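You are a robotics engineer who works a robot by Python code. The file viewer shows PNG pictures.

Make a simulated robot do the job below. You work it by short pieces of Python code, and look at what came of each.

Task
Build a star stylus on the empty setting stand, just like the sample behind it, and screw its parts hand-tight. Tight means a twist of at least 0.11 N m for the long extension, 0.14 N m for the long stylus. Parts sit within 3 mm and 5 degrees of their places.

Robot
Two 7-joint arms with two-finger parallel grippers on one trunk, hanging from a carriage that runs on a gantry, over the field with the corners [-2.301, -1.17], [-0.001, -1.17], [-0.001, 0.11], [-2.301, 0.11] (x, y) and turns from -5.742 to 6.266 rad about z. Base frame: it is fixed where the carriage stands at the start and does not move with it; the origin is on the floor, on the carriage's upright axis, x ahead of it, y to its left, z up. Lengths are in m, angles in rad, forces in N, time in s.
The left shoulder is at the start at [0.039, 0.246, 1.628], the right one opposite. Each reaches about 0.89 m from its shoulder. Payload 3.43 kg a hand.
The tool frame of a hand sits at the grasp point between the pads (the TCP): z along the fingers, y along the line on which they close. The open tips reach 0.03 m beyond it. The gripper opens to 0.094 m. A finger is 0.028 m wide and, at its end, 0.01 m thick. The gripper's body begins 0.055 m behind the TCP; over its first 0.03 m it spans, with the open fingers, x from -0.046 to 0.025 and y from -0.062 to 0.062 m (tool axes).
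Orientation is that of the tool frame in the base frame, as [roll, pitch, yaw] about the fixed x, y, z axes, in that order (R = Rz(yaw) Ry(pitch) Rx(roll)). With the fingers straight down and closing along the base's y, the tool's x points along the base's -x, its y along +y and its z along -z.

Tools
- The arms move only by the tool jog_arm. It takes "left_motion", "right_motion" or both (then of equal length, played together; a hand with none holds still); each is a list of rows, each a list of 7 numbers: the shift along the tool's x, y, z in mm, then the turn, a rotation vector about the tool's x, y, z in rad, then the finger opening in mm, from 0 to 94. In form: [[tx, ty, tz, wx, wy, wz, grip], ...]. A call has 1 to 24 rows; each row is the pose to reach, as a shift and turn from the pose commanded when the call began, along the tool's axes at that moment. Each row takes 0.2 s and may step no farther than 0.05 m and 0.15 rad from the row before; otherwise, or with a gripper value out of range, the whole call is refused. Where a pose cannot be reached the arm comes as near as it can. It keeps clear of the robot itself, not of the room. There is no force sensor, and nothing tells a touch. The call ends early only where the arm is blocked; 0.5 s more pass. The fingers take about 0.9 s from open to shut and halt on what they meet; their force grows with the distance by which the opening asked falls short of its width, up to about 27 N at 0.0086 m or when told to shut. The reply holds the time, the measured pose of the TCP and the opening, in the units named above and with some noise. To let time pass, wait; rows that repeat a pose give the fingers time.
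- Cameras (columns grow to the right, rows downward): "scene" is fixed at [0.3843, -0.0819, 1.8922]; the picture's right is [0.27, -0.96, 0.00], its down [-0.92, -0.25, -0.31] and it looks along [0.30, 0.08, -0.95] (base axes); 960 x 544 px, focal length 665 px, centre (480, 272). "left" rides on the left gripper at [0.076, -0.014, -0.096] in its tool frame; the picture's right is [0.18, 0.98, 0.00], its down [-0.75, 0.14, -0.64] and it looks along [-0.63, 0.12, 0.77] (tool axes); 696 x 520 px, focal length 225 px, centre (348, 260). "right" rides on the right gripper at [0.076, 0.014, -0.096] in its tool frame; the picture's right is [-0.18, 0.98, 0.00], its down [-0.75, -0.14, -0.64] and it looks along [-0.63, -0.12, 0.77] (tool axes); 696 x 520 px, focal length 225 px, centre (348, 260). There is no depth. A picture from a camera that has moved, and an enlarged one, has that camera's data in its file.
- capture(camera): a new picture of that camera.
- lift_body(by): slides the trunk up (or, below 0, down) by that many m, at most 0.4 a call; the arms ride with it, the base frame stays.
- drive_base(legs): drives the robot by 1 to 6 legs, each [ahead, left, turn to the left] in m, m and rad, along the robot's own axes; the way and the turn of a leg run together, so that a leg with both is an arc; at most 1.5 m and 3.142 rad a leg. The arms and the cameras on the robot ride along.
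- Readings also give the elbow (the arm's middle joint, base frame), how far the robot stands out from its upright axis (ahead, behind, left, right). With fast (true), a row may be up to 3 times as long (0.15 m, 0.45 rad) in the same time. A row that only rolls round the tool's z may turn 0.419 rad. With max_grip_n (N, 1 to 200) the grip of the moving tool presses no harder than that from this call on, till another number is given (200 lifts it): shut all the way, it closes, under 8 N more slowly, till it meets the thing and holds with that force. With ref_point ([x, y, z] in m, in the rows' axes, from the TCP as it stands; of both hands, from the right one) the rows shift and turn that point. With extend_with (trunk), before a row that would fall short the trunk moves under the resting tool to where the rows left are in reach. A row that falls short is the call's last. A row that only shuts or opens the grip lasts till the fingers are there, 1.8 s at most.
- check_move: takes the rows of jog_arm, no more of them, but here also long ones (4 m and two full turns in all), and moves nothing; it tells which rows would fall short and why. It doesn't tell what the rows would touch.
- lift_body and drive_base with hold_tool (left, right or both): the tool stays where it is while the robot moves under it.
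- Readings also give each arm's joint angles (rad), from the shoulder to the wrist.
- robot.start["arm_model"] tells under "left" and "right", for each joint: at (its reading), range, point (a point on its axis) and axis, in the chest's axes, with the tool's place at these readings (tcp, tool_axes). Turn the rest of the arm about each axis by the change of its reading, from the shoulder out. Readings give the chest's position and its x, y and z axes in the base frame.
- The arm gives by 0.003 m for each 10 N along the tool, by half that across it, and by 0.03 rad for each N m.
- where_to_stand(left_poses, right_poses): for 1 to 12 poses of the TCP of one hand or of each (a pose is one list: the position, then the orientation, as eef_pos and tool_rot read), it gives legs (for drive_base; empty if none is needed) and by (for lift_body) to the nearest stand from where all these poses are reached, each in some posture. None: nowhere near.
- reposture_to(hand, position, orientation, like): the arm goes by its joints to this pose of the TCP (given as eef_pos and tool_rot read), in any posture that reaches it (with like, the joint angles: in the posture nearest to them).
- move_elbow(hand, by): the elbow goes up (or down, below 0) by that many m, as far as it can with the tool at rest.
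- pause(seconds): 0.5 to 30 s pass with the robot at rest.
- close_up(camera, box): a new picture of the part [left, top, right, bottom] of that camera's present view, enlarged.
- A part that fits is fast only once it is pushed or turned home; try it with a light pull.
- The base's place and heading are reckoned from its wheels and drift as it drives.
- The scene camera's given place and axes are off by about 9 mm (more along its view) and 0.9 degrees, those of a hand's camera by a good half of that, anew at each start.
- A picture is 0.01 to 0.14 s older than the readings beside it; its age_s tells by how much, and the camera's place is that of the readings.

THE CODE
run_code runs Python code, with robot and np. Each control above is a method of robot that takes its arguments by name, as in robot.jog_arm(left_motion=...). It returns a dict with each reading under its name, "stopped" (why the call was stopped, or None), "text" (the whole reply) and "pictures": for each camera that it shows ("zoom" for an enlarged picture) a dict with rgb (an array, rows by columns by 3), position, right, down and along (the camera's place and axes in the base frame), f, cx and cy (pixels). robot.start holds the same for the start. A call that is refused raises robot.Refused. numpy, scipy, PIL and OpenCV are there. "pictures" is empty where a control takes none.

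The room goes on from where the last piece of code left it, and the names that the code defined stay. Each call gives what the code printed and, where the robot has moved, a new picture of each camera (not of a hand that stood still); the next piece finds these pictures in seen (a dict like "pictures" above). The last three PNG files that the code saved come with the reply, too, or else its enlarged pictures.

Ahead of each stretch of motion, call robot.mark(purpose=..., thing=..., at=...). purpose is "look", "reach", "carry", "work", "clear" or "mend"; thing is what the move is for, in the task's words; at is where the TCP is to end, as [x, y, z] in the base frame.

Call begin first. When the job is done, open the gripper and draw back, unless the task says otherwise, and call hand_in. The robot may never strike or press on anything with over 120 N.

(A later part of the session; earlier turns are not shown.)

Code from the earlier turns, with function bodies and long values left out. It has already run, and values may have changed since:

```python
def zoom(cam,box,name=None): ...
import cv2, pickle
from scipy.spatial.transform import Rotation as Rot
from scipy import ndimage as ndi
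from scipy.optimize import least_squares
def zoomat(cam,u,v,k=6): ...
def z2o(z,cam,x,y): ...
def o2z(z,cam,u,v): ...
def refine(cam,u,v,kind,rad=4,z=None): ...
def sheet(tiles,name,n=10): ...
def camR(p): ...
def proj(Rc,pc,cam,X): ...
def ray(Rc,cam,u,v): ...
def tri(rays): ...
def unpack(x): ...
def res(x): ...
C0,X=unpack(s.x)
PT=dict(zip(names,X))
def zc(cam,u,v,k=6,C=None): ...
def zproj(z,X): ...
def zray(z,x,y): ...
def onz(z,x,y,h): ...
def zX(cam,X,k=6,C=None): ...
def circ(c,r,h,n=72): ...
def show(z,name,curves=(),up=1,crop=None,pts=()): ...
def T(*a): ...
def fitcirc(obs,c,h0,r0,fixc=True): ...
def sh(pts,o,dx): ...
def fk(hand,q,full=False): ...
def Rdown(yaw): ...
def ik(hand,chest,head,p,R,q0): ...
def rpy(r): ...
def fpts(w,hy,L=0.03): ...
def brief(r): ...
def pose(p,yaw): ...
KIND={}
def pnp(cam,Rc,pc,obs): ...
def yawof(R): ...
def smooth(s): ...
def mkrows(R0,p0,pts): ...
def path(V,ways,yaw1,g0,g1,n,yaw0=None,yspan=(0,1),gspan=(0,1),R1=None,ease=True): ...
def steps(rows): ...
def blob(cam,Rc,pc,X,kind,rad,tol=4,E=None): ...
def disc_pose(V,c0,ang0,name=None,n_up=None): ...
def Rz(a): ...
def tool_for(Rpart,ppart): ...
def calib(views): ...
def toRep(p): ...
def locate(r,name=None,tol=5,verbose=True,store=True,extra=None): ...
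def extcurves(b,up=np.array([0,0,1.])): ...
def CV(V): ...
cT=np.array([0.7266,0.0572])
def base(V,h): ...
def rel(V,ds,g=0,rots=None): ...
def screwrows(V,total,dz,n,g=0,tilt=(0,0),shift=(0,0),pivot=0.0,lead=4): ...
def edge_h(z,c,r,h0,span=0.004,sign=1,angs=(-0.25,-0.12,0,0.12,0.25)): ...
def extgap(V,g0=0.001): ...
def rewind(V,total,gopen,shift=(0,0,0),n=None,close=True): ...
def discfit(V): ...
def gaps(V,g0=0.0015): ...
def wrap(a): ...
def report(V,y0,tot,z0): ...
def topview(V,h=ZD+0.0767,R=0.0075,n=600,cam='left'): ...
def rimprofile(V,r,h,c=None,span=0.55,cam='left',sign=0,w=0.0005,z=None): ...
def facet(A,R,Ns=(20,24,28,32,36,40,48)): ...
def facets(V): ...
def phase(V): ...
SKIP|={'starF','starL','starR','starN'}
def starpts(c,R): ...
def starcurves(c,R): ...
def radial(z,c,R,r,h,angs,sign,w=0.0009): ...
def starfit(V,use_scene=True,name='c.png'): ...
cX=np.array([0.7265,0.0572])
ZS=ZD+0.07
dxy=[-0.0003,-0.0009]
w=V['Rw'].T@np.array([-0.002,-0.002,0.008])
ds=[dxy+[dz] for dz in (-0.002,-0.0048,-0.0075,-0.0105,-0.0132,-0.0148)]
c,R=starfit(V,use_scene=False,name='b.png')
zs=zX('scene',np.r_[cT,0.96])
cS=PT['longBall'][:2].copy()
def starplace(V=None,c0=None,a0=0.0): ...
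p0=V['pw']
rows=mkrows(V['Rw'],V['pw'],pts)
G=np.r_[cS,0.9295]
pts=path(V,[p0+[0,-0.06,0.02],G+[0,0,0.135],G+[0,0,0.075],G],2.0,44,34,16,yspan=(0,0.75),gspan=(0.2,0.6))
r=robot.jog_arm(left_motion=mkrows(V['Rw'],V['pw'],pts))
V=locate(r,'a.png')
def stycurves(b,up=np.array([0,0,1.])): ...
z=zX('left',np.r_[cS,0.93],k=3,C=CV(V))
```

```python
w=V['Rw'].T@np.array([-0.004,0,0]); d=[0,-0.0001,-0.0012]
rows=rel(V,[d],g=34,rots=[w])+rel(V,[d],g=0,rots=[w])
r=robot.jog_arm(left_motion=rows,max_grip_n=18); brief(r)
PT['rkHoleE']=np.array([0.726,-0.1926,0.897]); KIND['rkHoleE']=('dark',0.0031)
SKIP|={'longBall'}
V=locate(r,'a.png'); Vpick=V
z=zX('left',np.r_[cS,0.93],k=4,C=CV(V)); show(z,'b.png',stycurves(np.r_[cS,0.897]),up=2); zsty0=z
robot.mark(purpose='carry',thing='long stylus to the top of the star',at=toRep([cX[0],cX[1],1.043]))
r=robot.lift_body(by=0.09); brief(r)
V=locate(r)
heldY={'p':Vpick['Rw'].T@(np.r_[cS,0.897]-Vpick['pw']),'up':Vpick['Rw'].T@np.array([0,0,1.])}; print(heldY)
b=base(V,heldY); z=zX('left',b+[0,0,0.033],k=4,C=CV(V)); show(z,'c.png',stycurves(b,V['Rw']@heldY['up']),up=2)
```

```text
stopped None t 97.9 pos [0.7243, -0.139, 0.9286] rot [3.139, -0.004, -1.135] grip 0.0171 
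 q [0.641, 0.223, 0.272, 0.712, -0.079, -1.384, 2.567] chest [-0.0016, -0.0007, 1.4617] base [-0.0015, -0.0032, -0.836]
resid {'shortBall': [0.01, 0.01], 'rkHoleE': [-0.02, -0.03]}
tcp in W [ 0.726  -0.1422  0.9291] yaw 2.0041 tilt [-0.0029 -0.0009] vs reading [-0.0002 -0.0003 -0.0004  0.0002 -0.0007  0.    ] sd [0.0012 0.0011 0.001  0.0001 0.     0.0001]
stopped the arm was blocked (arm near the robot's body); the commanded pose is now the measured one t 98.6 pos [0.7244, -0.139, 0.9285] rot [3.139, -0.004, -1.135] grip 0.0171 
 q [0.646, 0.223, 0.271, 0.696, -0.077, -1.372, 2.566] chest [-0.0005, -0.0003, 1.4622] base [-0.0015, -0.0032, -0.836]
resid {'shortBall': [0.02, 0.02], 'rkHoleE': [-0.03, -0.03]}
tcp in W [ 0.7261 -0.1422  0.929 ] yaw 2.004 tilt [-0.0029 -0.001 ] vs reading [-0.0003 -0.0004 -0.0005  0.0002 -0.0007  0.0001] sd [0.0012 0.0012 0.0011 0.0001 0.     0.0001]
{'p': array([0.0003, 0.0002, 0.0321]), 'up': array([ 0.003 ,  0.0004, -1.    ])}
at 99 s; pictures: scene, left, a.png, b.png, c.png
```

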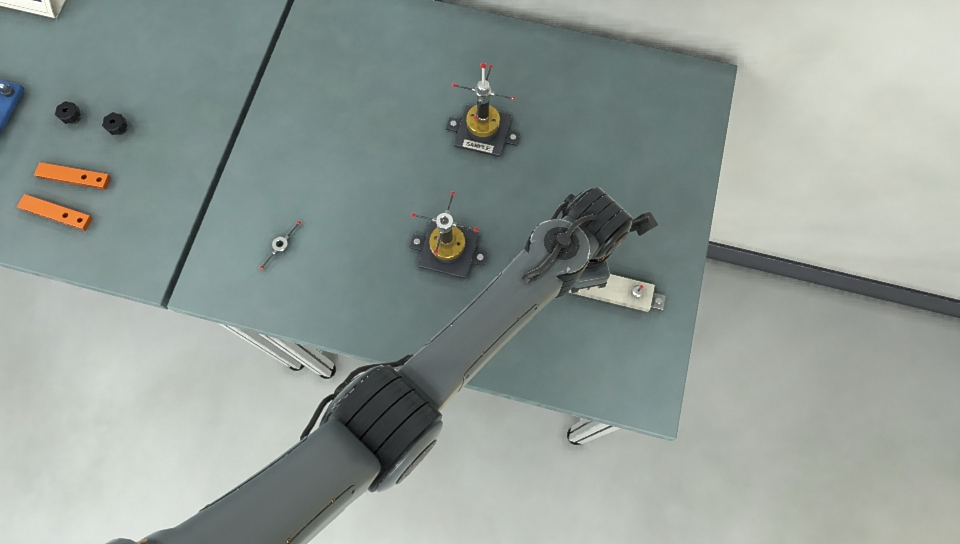

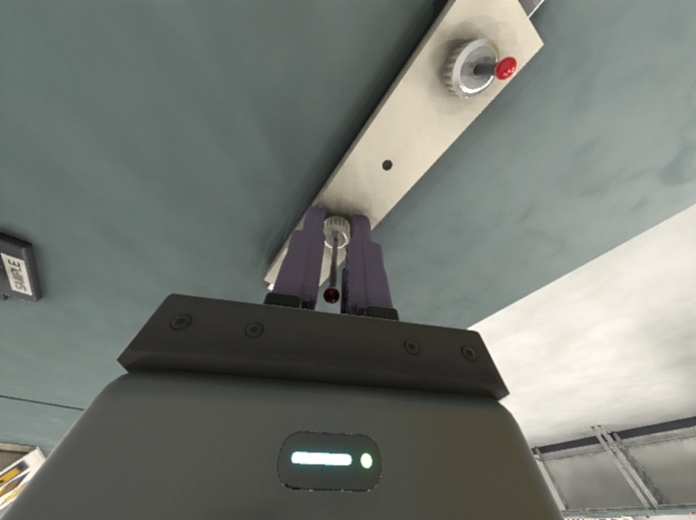

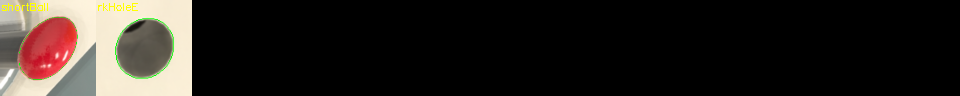

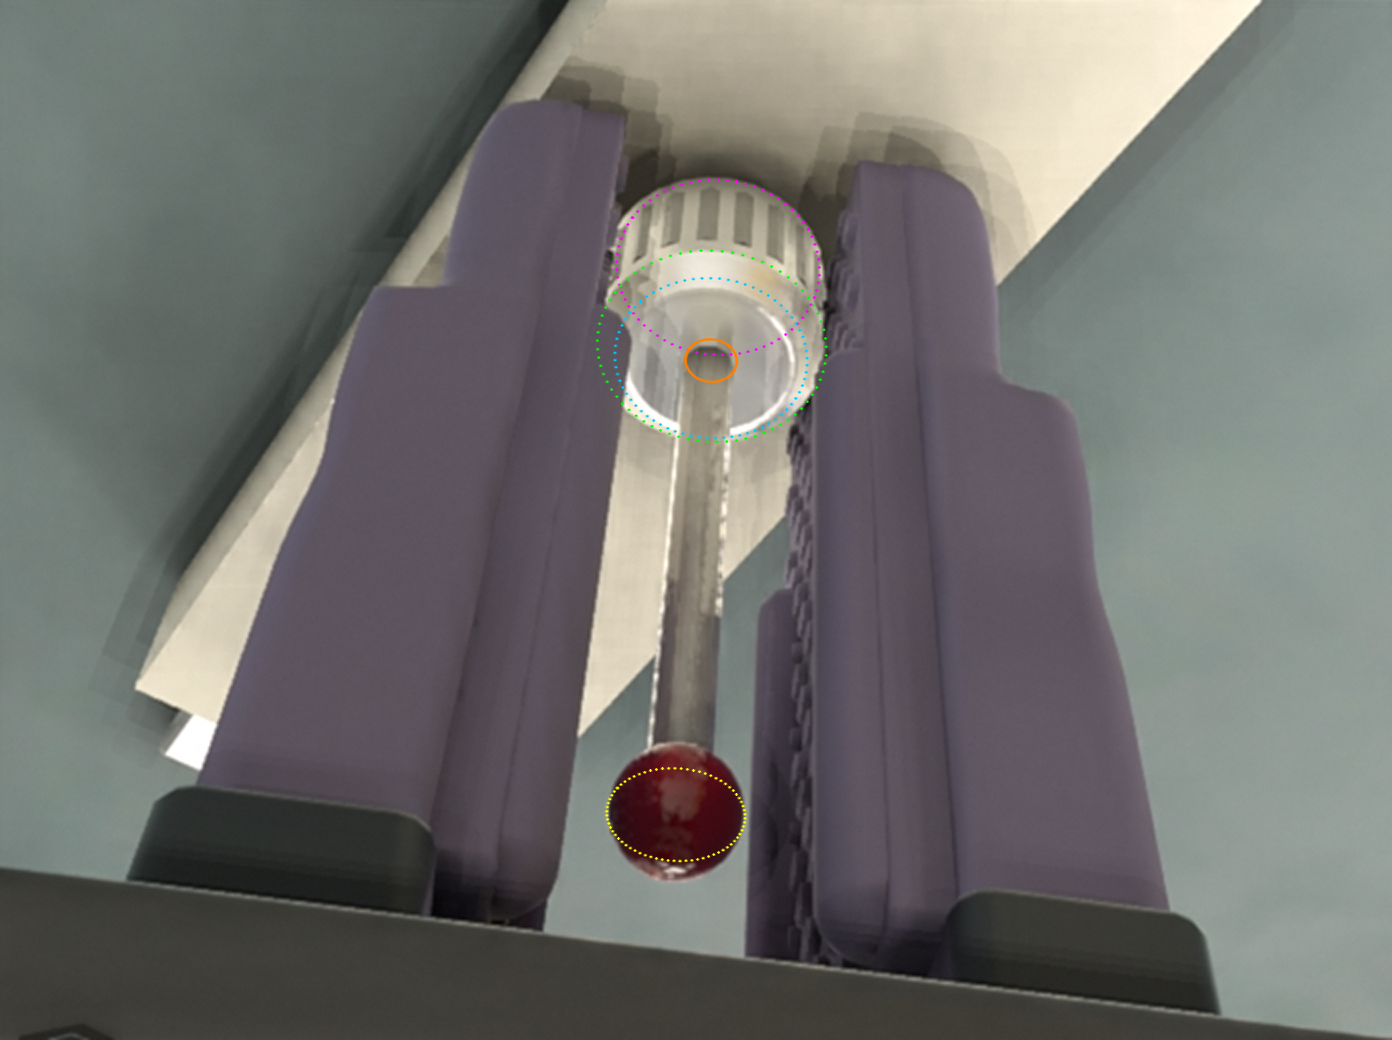

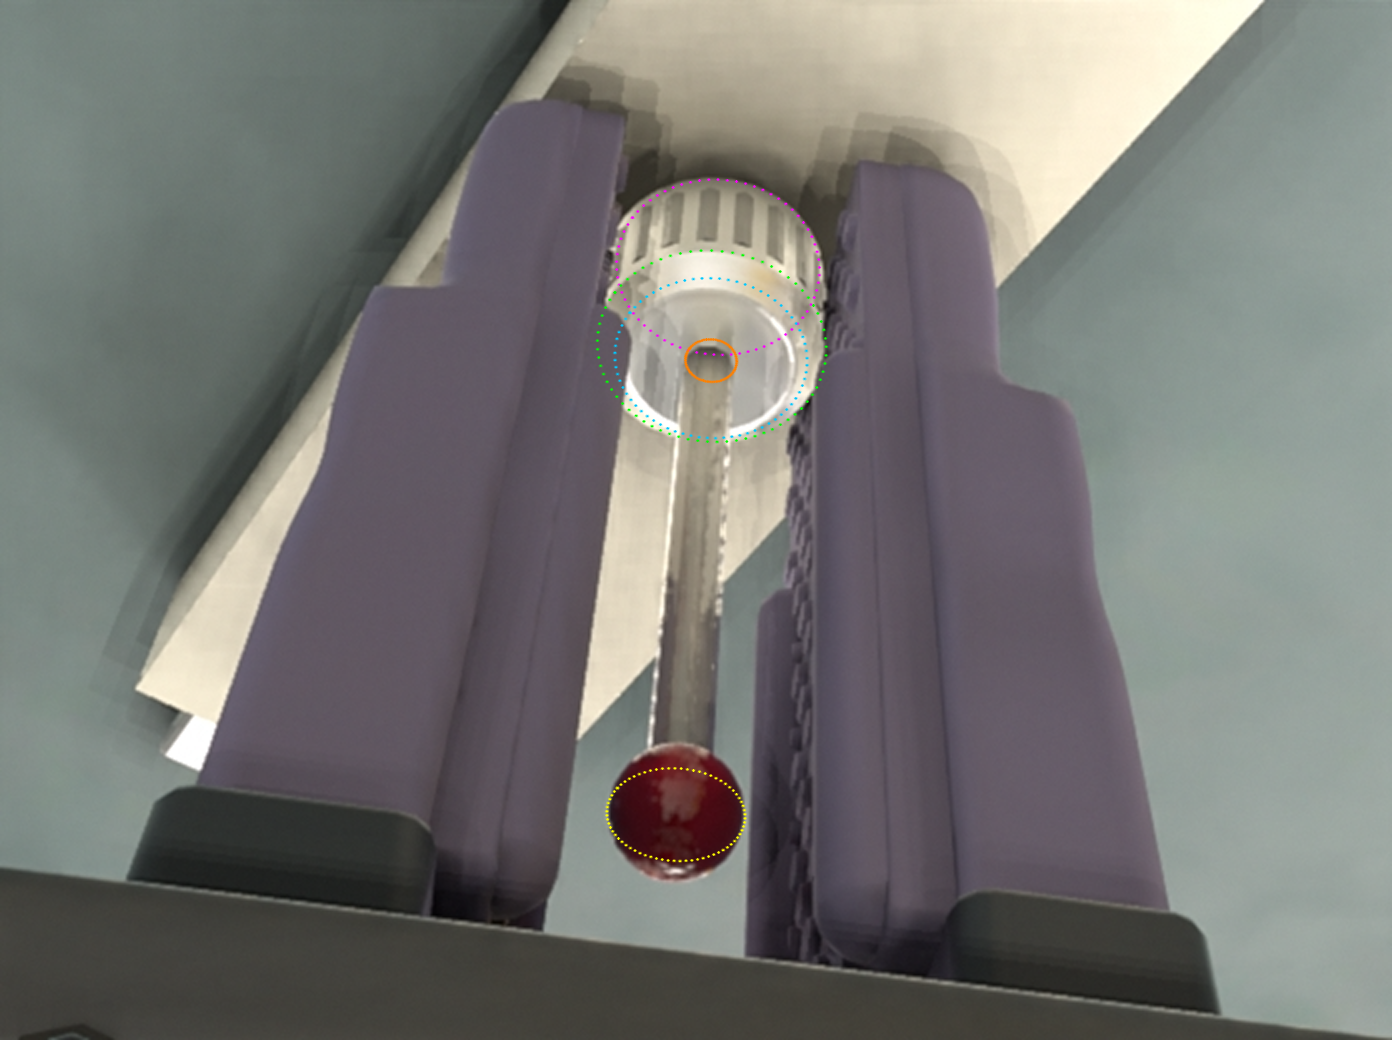

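```python
print(r['right_joint angles'],r['right_eef_pos'],r['right_elbow'])
for d in ([0,0,-5],[0,0,-15],[0,0,20],[-20,0,40]):
    print('right',d,robot.check_move(right_motion=[d+[0,0,0,94]])['text'])
print('left',robot.check_move(left_motion=[[0,0,-30,0,0,0,0]])['text'])
```

```text
[0.532, 0.143, -0.173, 1.244, 0.855, -1.848, -0.757] [0.1534, -0.6362, 1.0422] [-0.0554, -0.3723, 1.1897]
right [0, 0, -5] every row is in reach
right [0, 0, -15] right hand would fall short: row 1 (row 1: the arm would meet the robot's body; short by 0.014 m and 0.0 rad; another posture of the arm reaches the last pose; with extend_with the robot looks for a place from which the rows are in reach)
right [0, 0, 20] every row is in reach
right [-20, 0, 40] every row is in reach
left every row is in reach
at 99 s; pictures: scene
```

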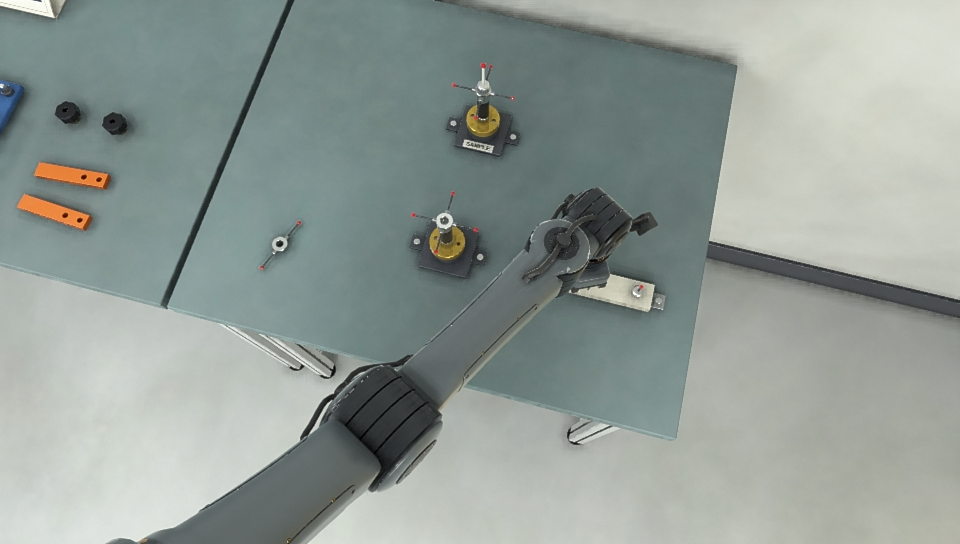

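```python
r=robot.lift_body(by=0.09,hold_tool='right'); brief(r); print(r['right_joint angles'],r['text'][-60:])
V=locate(r)
b=base(V,heldY); z=zX('left',b+[0,0,0.033],k=4,C=CV(V)); show(z,'c.png',stycurves(b,V['Rw']@heldY['up']),up=2)
```

```text
stopped None t 100.6 pos [0.7253, -0.1393, 1.0178] rot [3.139, -0.004, -1.135] grip 0.0171 
 q [0.641, 0.222, 0.274, 0.709, -0.072, -1.382, 2.559] chest [-0.0008, -0.0014, 1.55] base [-0.0015, -0.0032, -0.836]
[0.534, -0.003, 0.052, 1.007, 0.77, -1.529, -0.812] 407, 0.0001], [0.7407, 0.6719, 0.0], [-0.0001, 0.0001, 1.0]]
resid {'rkBoltR': [0.01, -0.08], 'shortBall': [-0.05, 0.15], 'smN': [-0.0, 0.05], 'stBoltR': [-0.17, 0.13], 'smBoltR': [0.09, -0.15], 'rkHoleE': [0.06, -0.07]}
tcp in W [ 0.726  -0.142   1.0189] yaw 2.0042 tilt [-0.0057  0.0028] vs reading [-0.003   0.0034 -0.0003 -0.0006  0.      0.0007] sd [0.0008 0.0008 0.0003 0.0001 0.0001 0.0002]
at 101 s; pictures: scene, left, c.png
```

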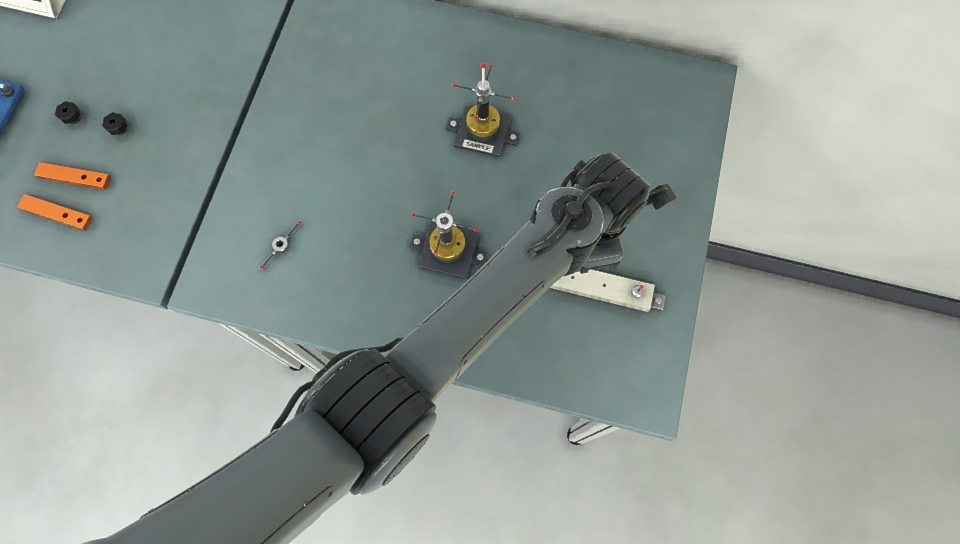

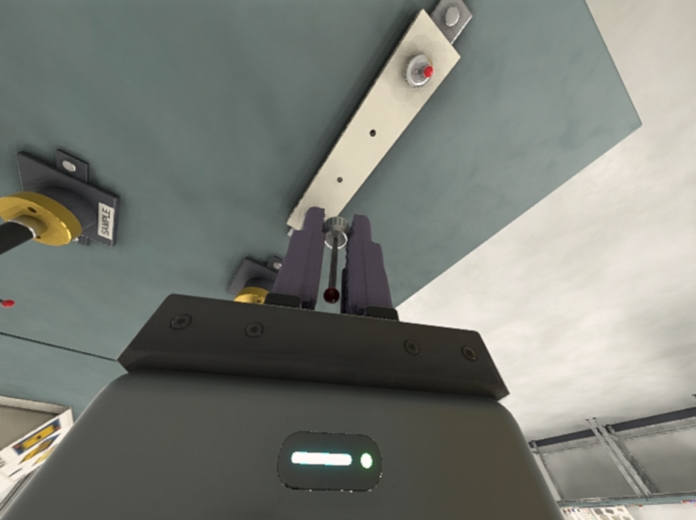

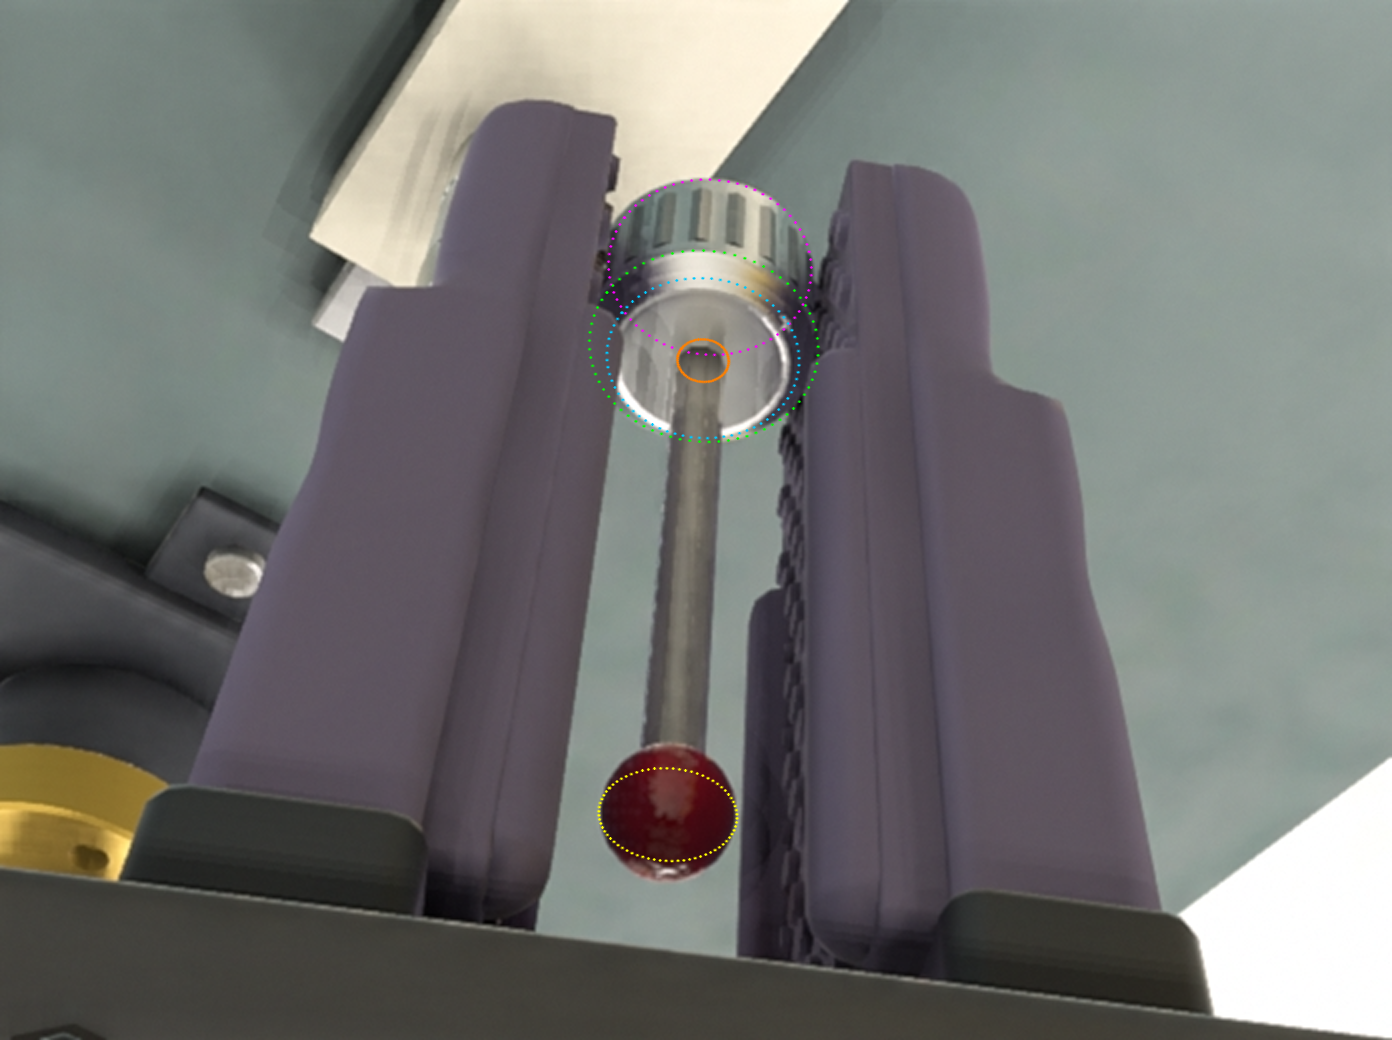

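```python
cX=np.array([0.7263,0.0572]); ZH=1.0072
y1=2.95; R1=Rdown(y1); p1=np.r_[cX,ZH+0.018]-R1@heldY['p']; p0=V['pw']
pts=path(V,[p0+[0,0.03,0.065],p1+[0,-0.04,0.035],p1],y1,0,0,12,R1=R1)
rows=mkrows(V['Rw'],V['pw'],pts); print(steps(rows),np.array([p[0]-[0,0,0.032] for p in pts])); t=robot.check_move(left_motion=rows)['text']; print(t)
if 'every row' in t:
    r=robot.jog_arm(left_motion=rows); brief(r)
    V=locate(r,'a.png'); b=base(V,heldY); print('base',b-np.r_[cX,ZH],'up',V['Rw']@heldY['up'])
    c,R=starplace(V,np.r_[cX,1.0012])
    z=zX('left',b+[0,0,0.012],k=4,C=CV(V)); show(z,'c.png',stycurves(b,V['Rw']@heldY['up'])+starcurves(c,R)[:2],up=2)
```

```text
(np.float64(26.7), 0.086) [[ 0.726  -0.1374  0.9954]
 [ 0.726  -0.1286  1.0065]
 [ 0.726  -0.1148  1.0184]
 [ 0.7261 -0.0957  1.0294]
 [ 0.7261 -0.0722  1.0381]
 [ 0.7261 -0.0461  1.0436]
 [ 0.7261 -0.0196  1.0457]
 [ 0.7261  0.0049  1.0445]
 [ 0.7261  0.0255  1.0407]
 [ 0.7261  0.041   1.0353]
 [ 0.7261  0.0515  1.0298]
 [ 0.7261  0.0574  1.0253]]
every row is in reach
stopped None t 103.4 pos [0.7237, 0.0613, 1.0563] rot [-3.141, -0.003, -0.187] grip 0.0171 
 q [0.332, 0.257, 0.548, 1.222, 0.483, -1.642, 2.709] chest [-0.0008, -0.0013, 1.5499] base [-0.0015, -0.0032, -0.836]
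resid {'rkBoltL': [-0.01, -0.02], 'shortBall': [0.1, 0.04], 'stBoltL': [0.08, -0.03], 'stBoltR': [-0.03, 0.01], 'twoA': [0.03, 0.04], 'twoB': [-0.04, -0.01], 'rkHoleE': [-0.18, -0.03]}
tcp in W [0.7258 0.0572 1.0576] yaw 2.9537 tilt [ 0.0015 -0.004 ] vs reading [-0.0006  0.0003  0.0011  0.0004 -0.0013  0.0004] sd [0.0004 0.0011 0.0002 0.0002 0.0001 0.0001]
base [-0.0002 -0.0002  0.0183] up [-0.0012 -0.0024  1.    ]
star [('l', 0), ('l', 1), ('l', 3), ('s', 3)] res 0.12716608365485627 centre [0.7261 0.0571 1.0015] angles deg [ 0.0687 -0.5357  0.2163]
at 103 s; pictures: scene, left, a.png, c.png
```

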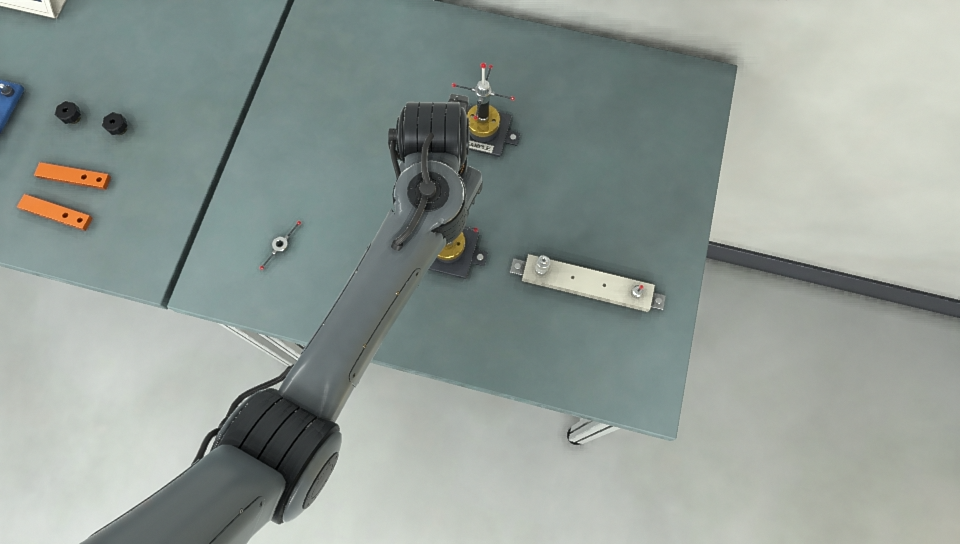

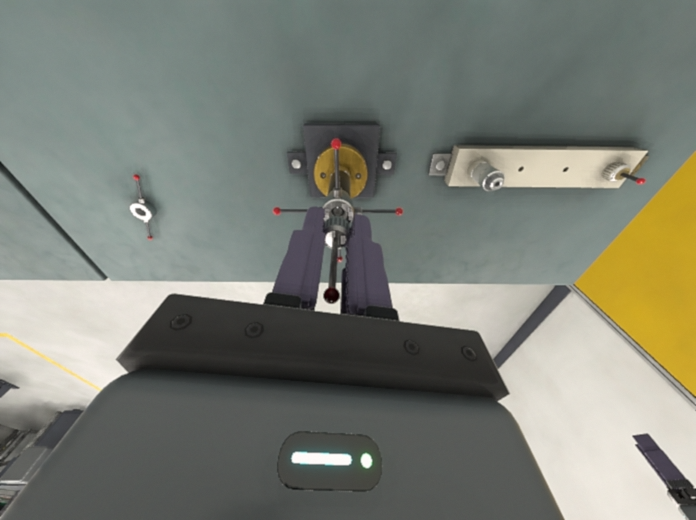

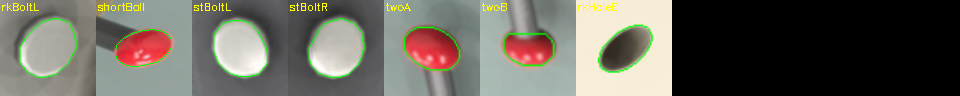

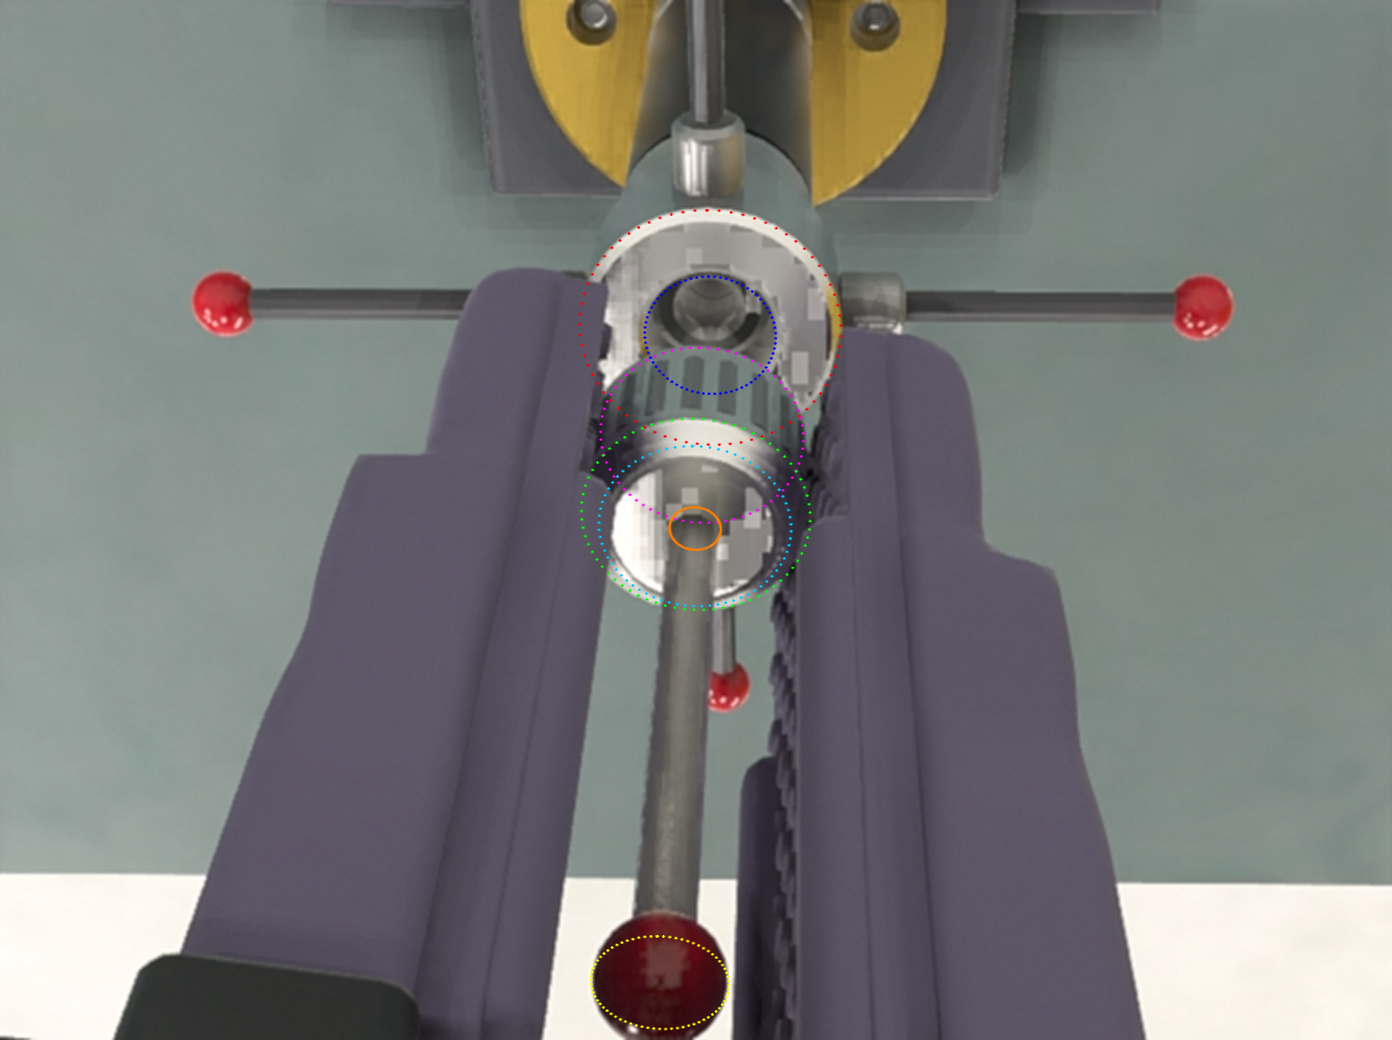

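```python
SKIP|={'rkHoleE'}
r=robot.jog_arm(left_motion=rel(V,[[0.0001,0.0001,dz] for dz in (-0.003,-0.007,-0.0095)])); brief(r)
V=locate(r); b=base(V,heldY); print('base',b-np.r_[cX,ZH],'up',V['Rw']@heldY['up'])
c,R=starplace(V,np.r_[cX,1.0012])
z=zX('left',b+[0,0,0.018],k=4,C=CV(V)); show(z,'c.png',stycurves(b,V['Rw']@heldY['up'])+starcurves(c,R)[:2],up=1.5)
```

```text
stopped None t 104.2 pos [0.7246, 0.0603, 1.0469] rot [-3.141, -0.003, -0.188] grip 0.0171 
 q [0.339, 0.25, 0.559, 1.196, 0.48, -1.614, 2.704] chest [-0.0009, -0.0013, 1.5499] base [-0.0015, -0.0032, -0.836]
resid {'rkBoltL': [-0.07, 0.01], 'shortBall': [0.03, 0.01], 'stBoltL': [0.08, -0.04], 'stBoltR': [-0.04, 0.01], 'twoA': [0.03, 0.02], 'twoB': [-0.04, 0.01]}
tcp in W [0.7257 0.0571 1.0487] yaw 2.9524 tilt [ 0.0007 -0.0037] vs reading [-0.0014  0.0006  0.0009 -0.0007 -0.0004  0.0009] sd [0.0004 0.0012 0.0002 0.0002 0.0001 0.0001]
base [-0.0003 -0.0003  0.0094] up [-0.0009 -0.0016  1.    ]
star [('l', 0), ('l', 1), ('l', 3), ('s', 3)] res 0.12108591328978946 centre [0.7261 0.0571 1.0016] angles deg [ 0.1012 -0.6937  0.2151]
at 104 s; pictures: scene, left, c.png
```

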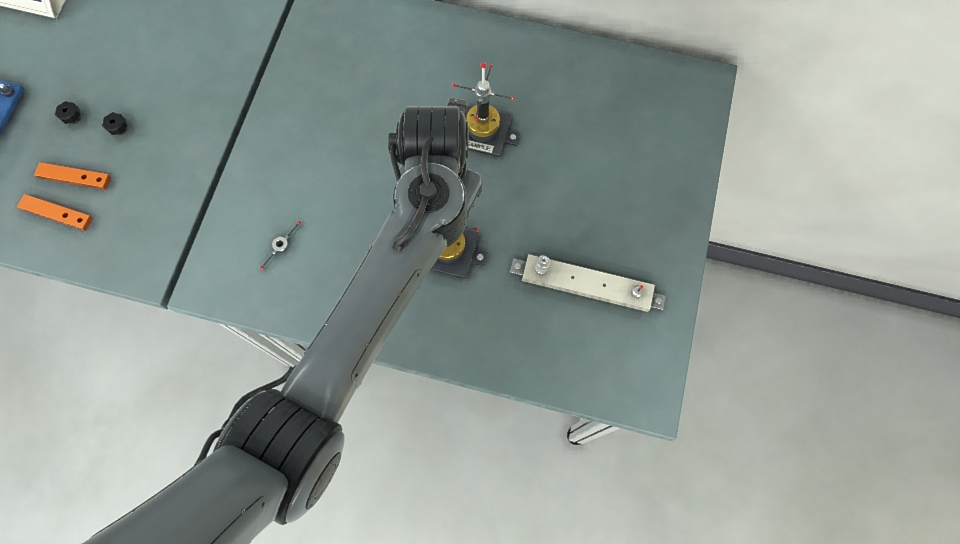

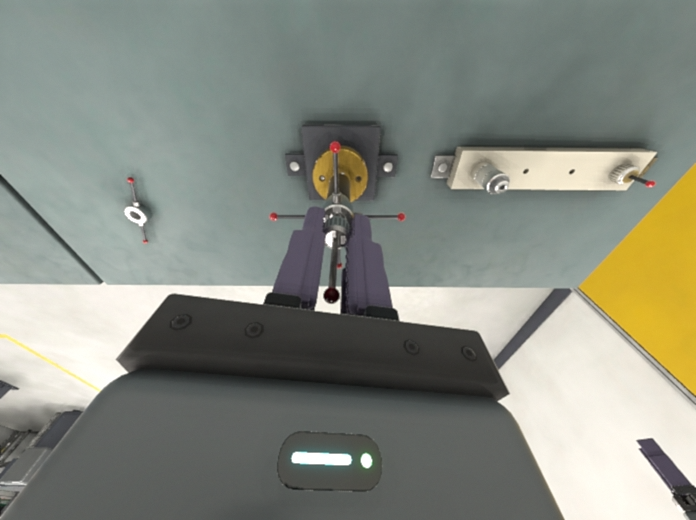

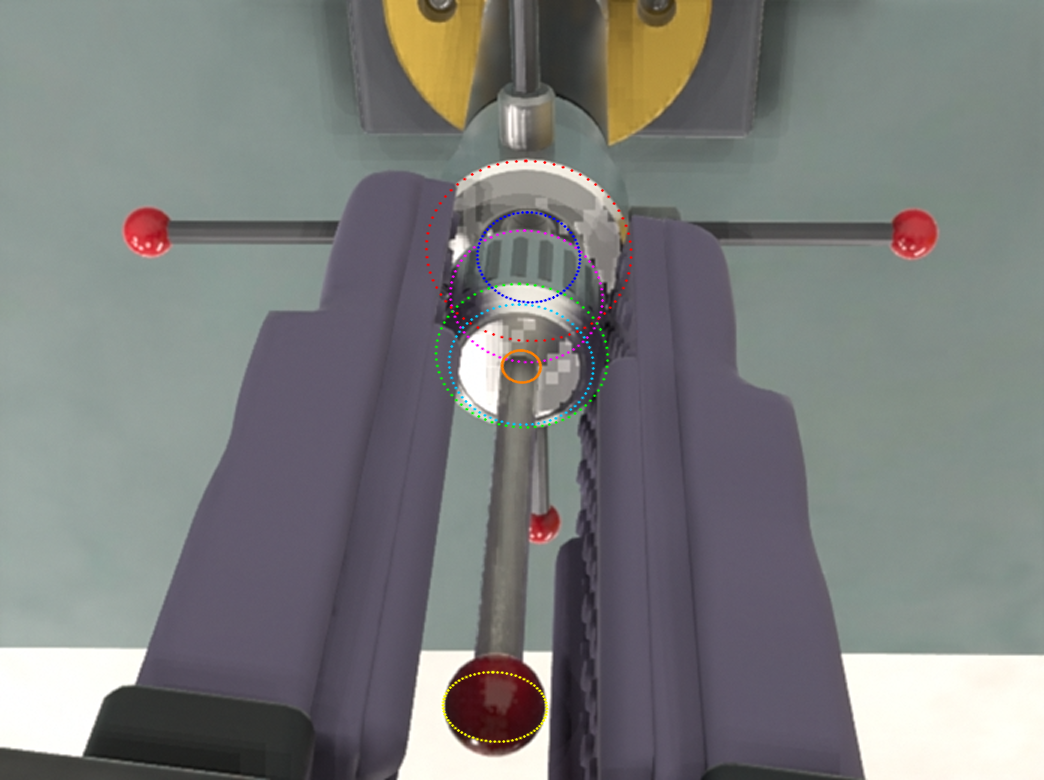

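```python
r=robot.jog_arm(left_motion=rel(V,[[0.0002,0.0002,dz] for dz in (-0.002,-0.0045,-0.0065,-0.008)])); brief(r)
V=locate(r); b=base(V,heldY); print('base',b-np.r_[cX,ZH],'up',V['Rw']@heldY['up'])
c,R=starplace(V,np.r_[cX,1.0012])
z=zX('left',b+[0,0,0.025],k=4,C=CV(V)); show(z,'c.png',stycurves(b,V['Rw']@heldY['up'])+starcurves(c,R)[:2],up=1.5)
```

```text
stopped None t 105.3 pos [0.7248, 0.0603, 1.0417] rot [3.14, -0.003, -0.188] grip 0.0171 
 q [0.346, 0.244, 0.567, 1.171, 0.476, -1.593, 2.698] chest [-0.0007, -0.0012, 1.5501] base [-0.0016, -0.0032, -0.836]
resid {'rkBoltL': [-0.04, -0.02], 'shortBall': [0.02, -0.02], 'stBoltL': [0.11, -0.01], 'stBoltR': [-0.05, 0.05], 'twoA': [0.04, 0.02], 'twoB': [-0.08, -0.02]}
tcp in W [0.7262 0.0572 1.0424] yaw 2.9526 tilt [-0.0003 -0.0032] vs reading [-0.0003  0.0007  0.0011 -0.0003 -0.0003 -0.0001] sd [0.0004 0.0013 0.0002 0.0002 0.0001 0.0001]
base [ 0.0002 -0.0003  0.0031] up [-0.0004 -0.0006  1.    ]
star [('l', 0), ('l', 1), ('l', 3), ('s', 3)] res 0.1323879266651602 centre [0.7264 0.0569 1.0016] angles deg [ 0.2332 -0.3738  0.2164]
at 105 s; pictures: scene, left, c.png
```

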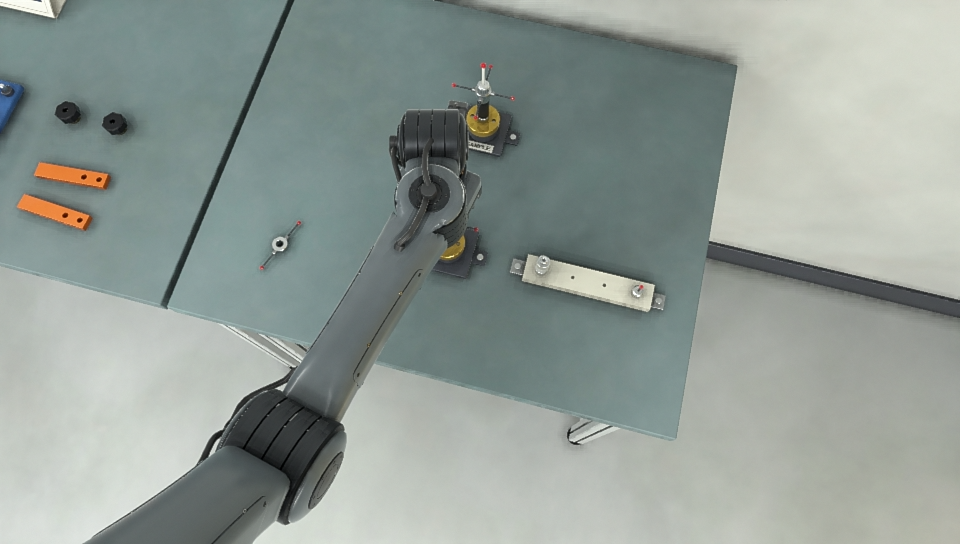

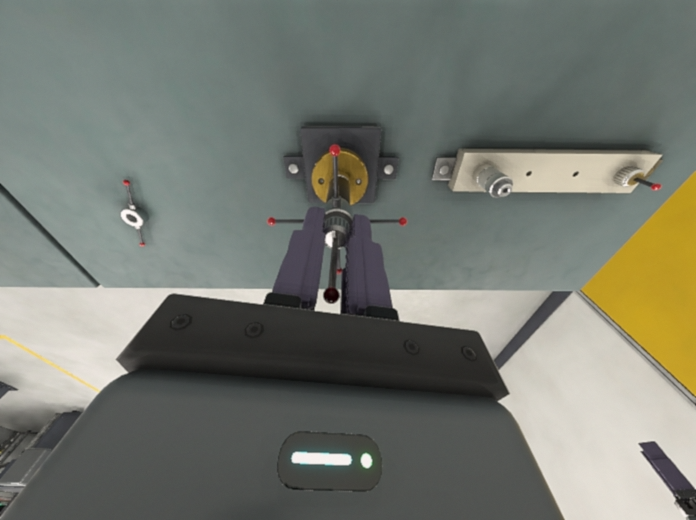

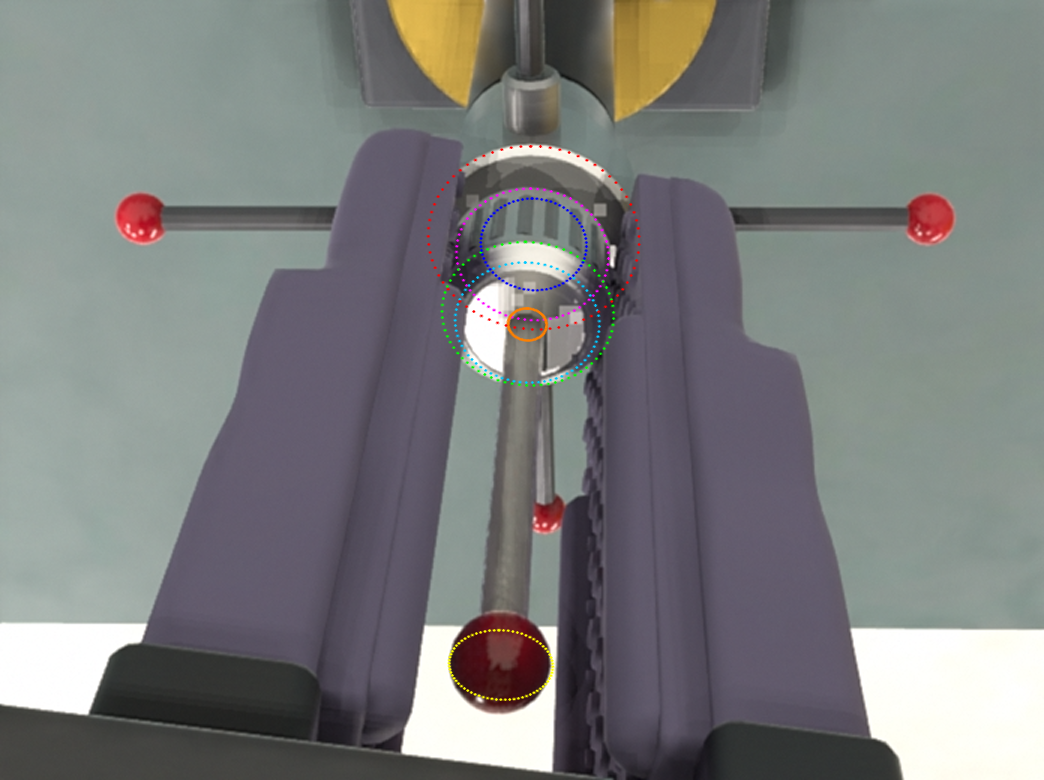

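```python
def ballfit(V,b0):
    """stylus ball from its outline in the hand camera"""
    X=np.array(b0)+[0,0,0.0604]
    z=zX('left',X,k=6,C=CV(V)); im=z['rgb'].astype(np.float32); x,y=zproj(z,X)[0]
    s=cv2.GaussianBlur((im[...,0]-np.maximum(im[...,1],im[...,2]))/(im[...,0]+25),(0,0),1); m=s>0.14
    lab,n=ndi.label(ndi.binary_opening(m,iterations=2)); best=max(range(1,n+1),key=lambda i:(lab==i).sum()); yy,xx=np.nonzero(lab==best)
    hull=cv2.convexHull(np.c_[xx,yy].astype(np.int32)); M=cv2.moments(hull); return zray(z,M['m10']/M['m00']+0.5,M['m01']/M['m00']+0.5)
def styreport(V,y0=None,tot=0,z0=None,name='c.png'):
    c,R=starplace(V,np.r_[cX,1.0012],STAR['a']); STAR['a']=np.arctan2(R[1,0],R[0,0])
    p,d=ballfit(V,base(V,heldY)); ax=c[:2]
    t=(d[:2]@(ax-p[:2]))/(d[:2]@d[:2]); P=p+t*d
    print('ball above hub top minus 60.4:',round((P[2]-0.0604-(c[2]+0.0057))*1000,2),'side',np.round((P[:2]-ax)*1000,2),'tcp off',np.round((V['pw']-np.r_[ax,ZH])*1000,2))
    if y0 is not None: print('sank',round((z0-V['pw'][2])*1000,2),'lag',round(wrap(yawof(V['Rw'])-(y0-tot)),4))
    z=zX('left',np.r_[cX,1.035],k=4,C=CV(V)); show(z,name,[q for q in stycurves(np.r_[ax,c[2]+0.0057]) ][:1],up=2)
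    return c,R
STAR={'a':0.004}
styreport(V,name=None)
robot.mark(purpose='work',thing='screw in the long stylus',at=toRep([cX[0],cX[1],1.039]))
rows=screwrows(V,7.2,0.0004,22,lead=3); t=robot.check_move(left_motion=rows)['text']; print(t)
if 'every row' in t:
    y0=yawof(V['Rw']); z0=V['pw'][2]
    r=robot.jog_arm(left_motion=rows,max_grip_n=22); brief(r)
    V=locate(r); styreport(V,y0,7.2,z0)
```

```text
star [('l', 0), ('l', 1), ('l', 3), ('s', 3)] res 0.13059290989656347 centre [0.7264 0.0569 1.0016] angles deg [ 0.2365 -0.3797  0.2157]
ball above hub top minus 60.4: 2.55 side [0.   0.03] tcp off [-0.16  0.22 35.24]
every row is in reach
stopped None t 110.1 pos [0.7238, 0.0602, 1.041] rot [3.139, -0.003, -1.113] grip 0.0164 
 q [0.482, 0.862, -0.288, 0.862, -1.339, -0.644, -2.358] chest [-0.0002, 0.0004, 1.5506] base [-0.0015, -0.0032, -0.836]
resid {'rkBoltL': [-0.02, -0.02], 'smBoltL': [0.01, -0.01], 'stBoltR': [-0.01, 0.01], 'twoA': [0.01, 0.03]}
tcp in W [0.7266 0.0574 1.0411] yaw 2.0273 tilt [-0.0015  0.0001] vs reading [ 0.0003  0.0003  0.0008  0.001   0.     -0.0008] sd [0.0009 0.0009 0.0003 0.0002 0.0002 0.0002]
star [('l', 0), ('l', 2), ('l', 3), ('s', 1), ('s', 2), ('s', 3)] res 0.1318636427293427 centre [0.7265 0.057  1.0014] angles deg [0.0805 0.3601 0.3443]
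ball above hub top minus 60.4: 1.82 side [0.28 0.17] tcp off [ 0.13  0.45 33.89]
sank 1.35 lag -0.0085
at 110 s; pictures: scene, left, c.png
```

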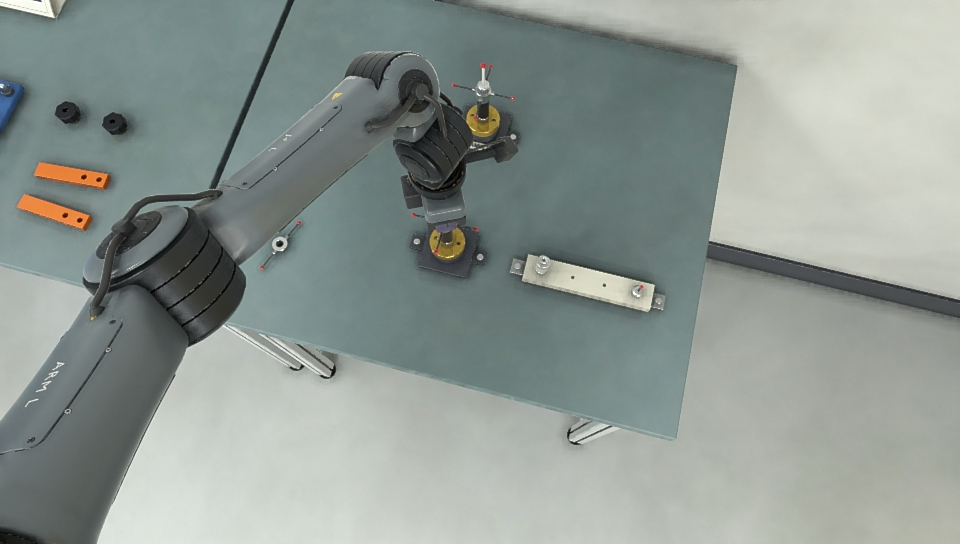

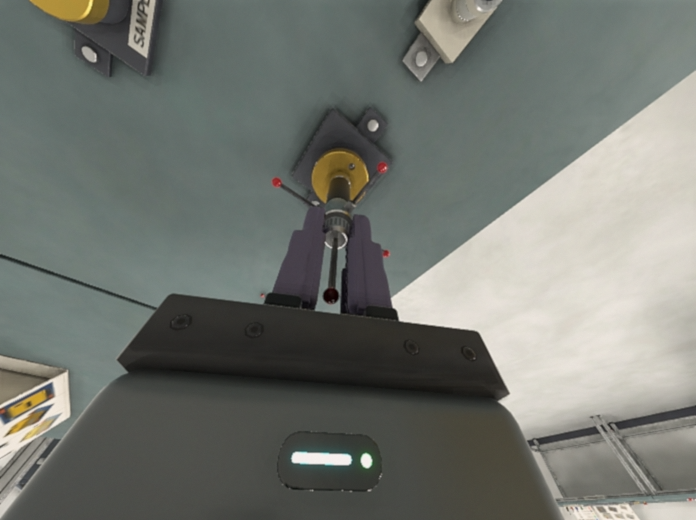

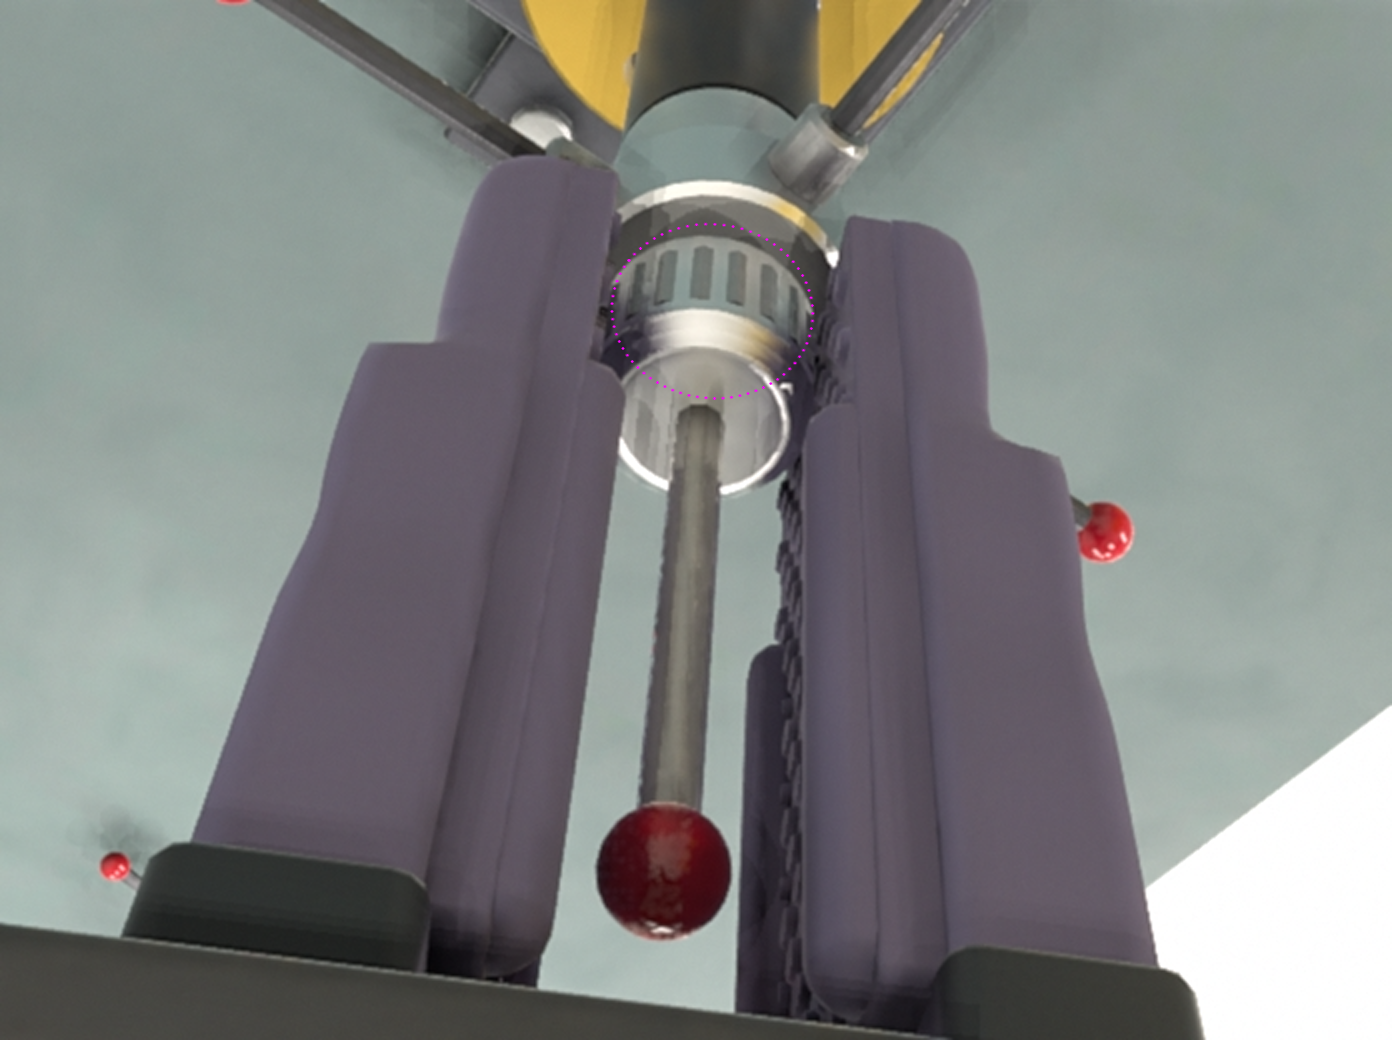

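```python
rows=rewind(V,7.2,32,shift=(-0.0001,-0.0003,0.0008)); rows.append(rows[-1][:6]+[0]); t=robot.check_move(left_motion=rows)['text']; print(len(rows),t)
assert 'every row' in t
r=robot.jog_arm(left_motion=rows); brief(r)
V=locate(r); styreport(V,name='b.png')
off=V['pw'][:2]-cX; sh=-0.5*off if np.linalg.norm(off)>0.0005 else (0,0)
rows=screwrows(V,7.2,0.0013,21,lead=2,shift=sh); t=robot.check_move(left_motion=rows)['text']; print(t)
assert 'every row' in t and V['pw'][2]>1.0395
y0=yawof(V['Rw']); z0=V['pw'][2]
r=robot.jog_arm(left_motion=rows); brief(r)
V=locate(r); styreport(V,y0,7.2,z0)
```

```text
Traceback (most recent call last):
  File "code67", line 2, in <module>
    rows=rewind(V,7.2,32,shift=(-0.0001,-0.0003,0.0008)); rows.append(rows[-1][:6]+[0]); t=robot.check_move(left_motion=rows)['text']; print(len(rows),t)
                                                                                           ~~~~~~~~~~~~~~~~^^^^^^^^^^^^^^^^^^
Refused: -7.200000000000002 is not a number from -6.98132 to 6.98132
at 110 s; pictures: none, as the robot has not moved
```

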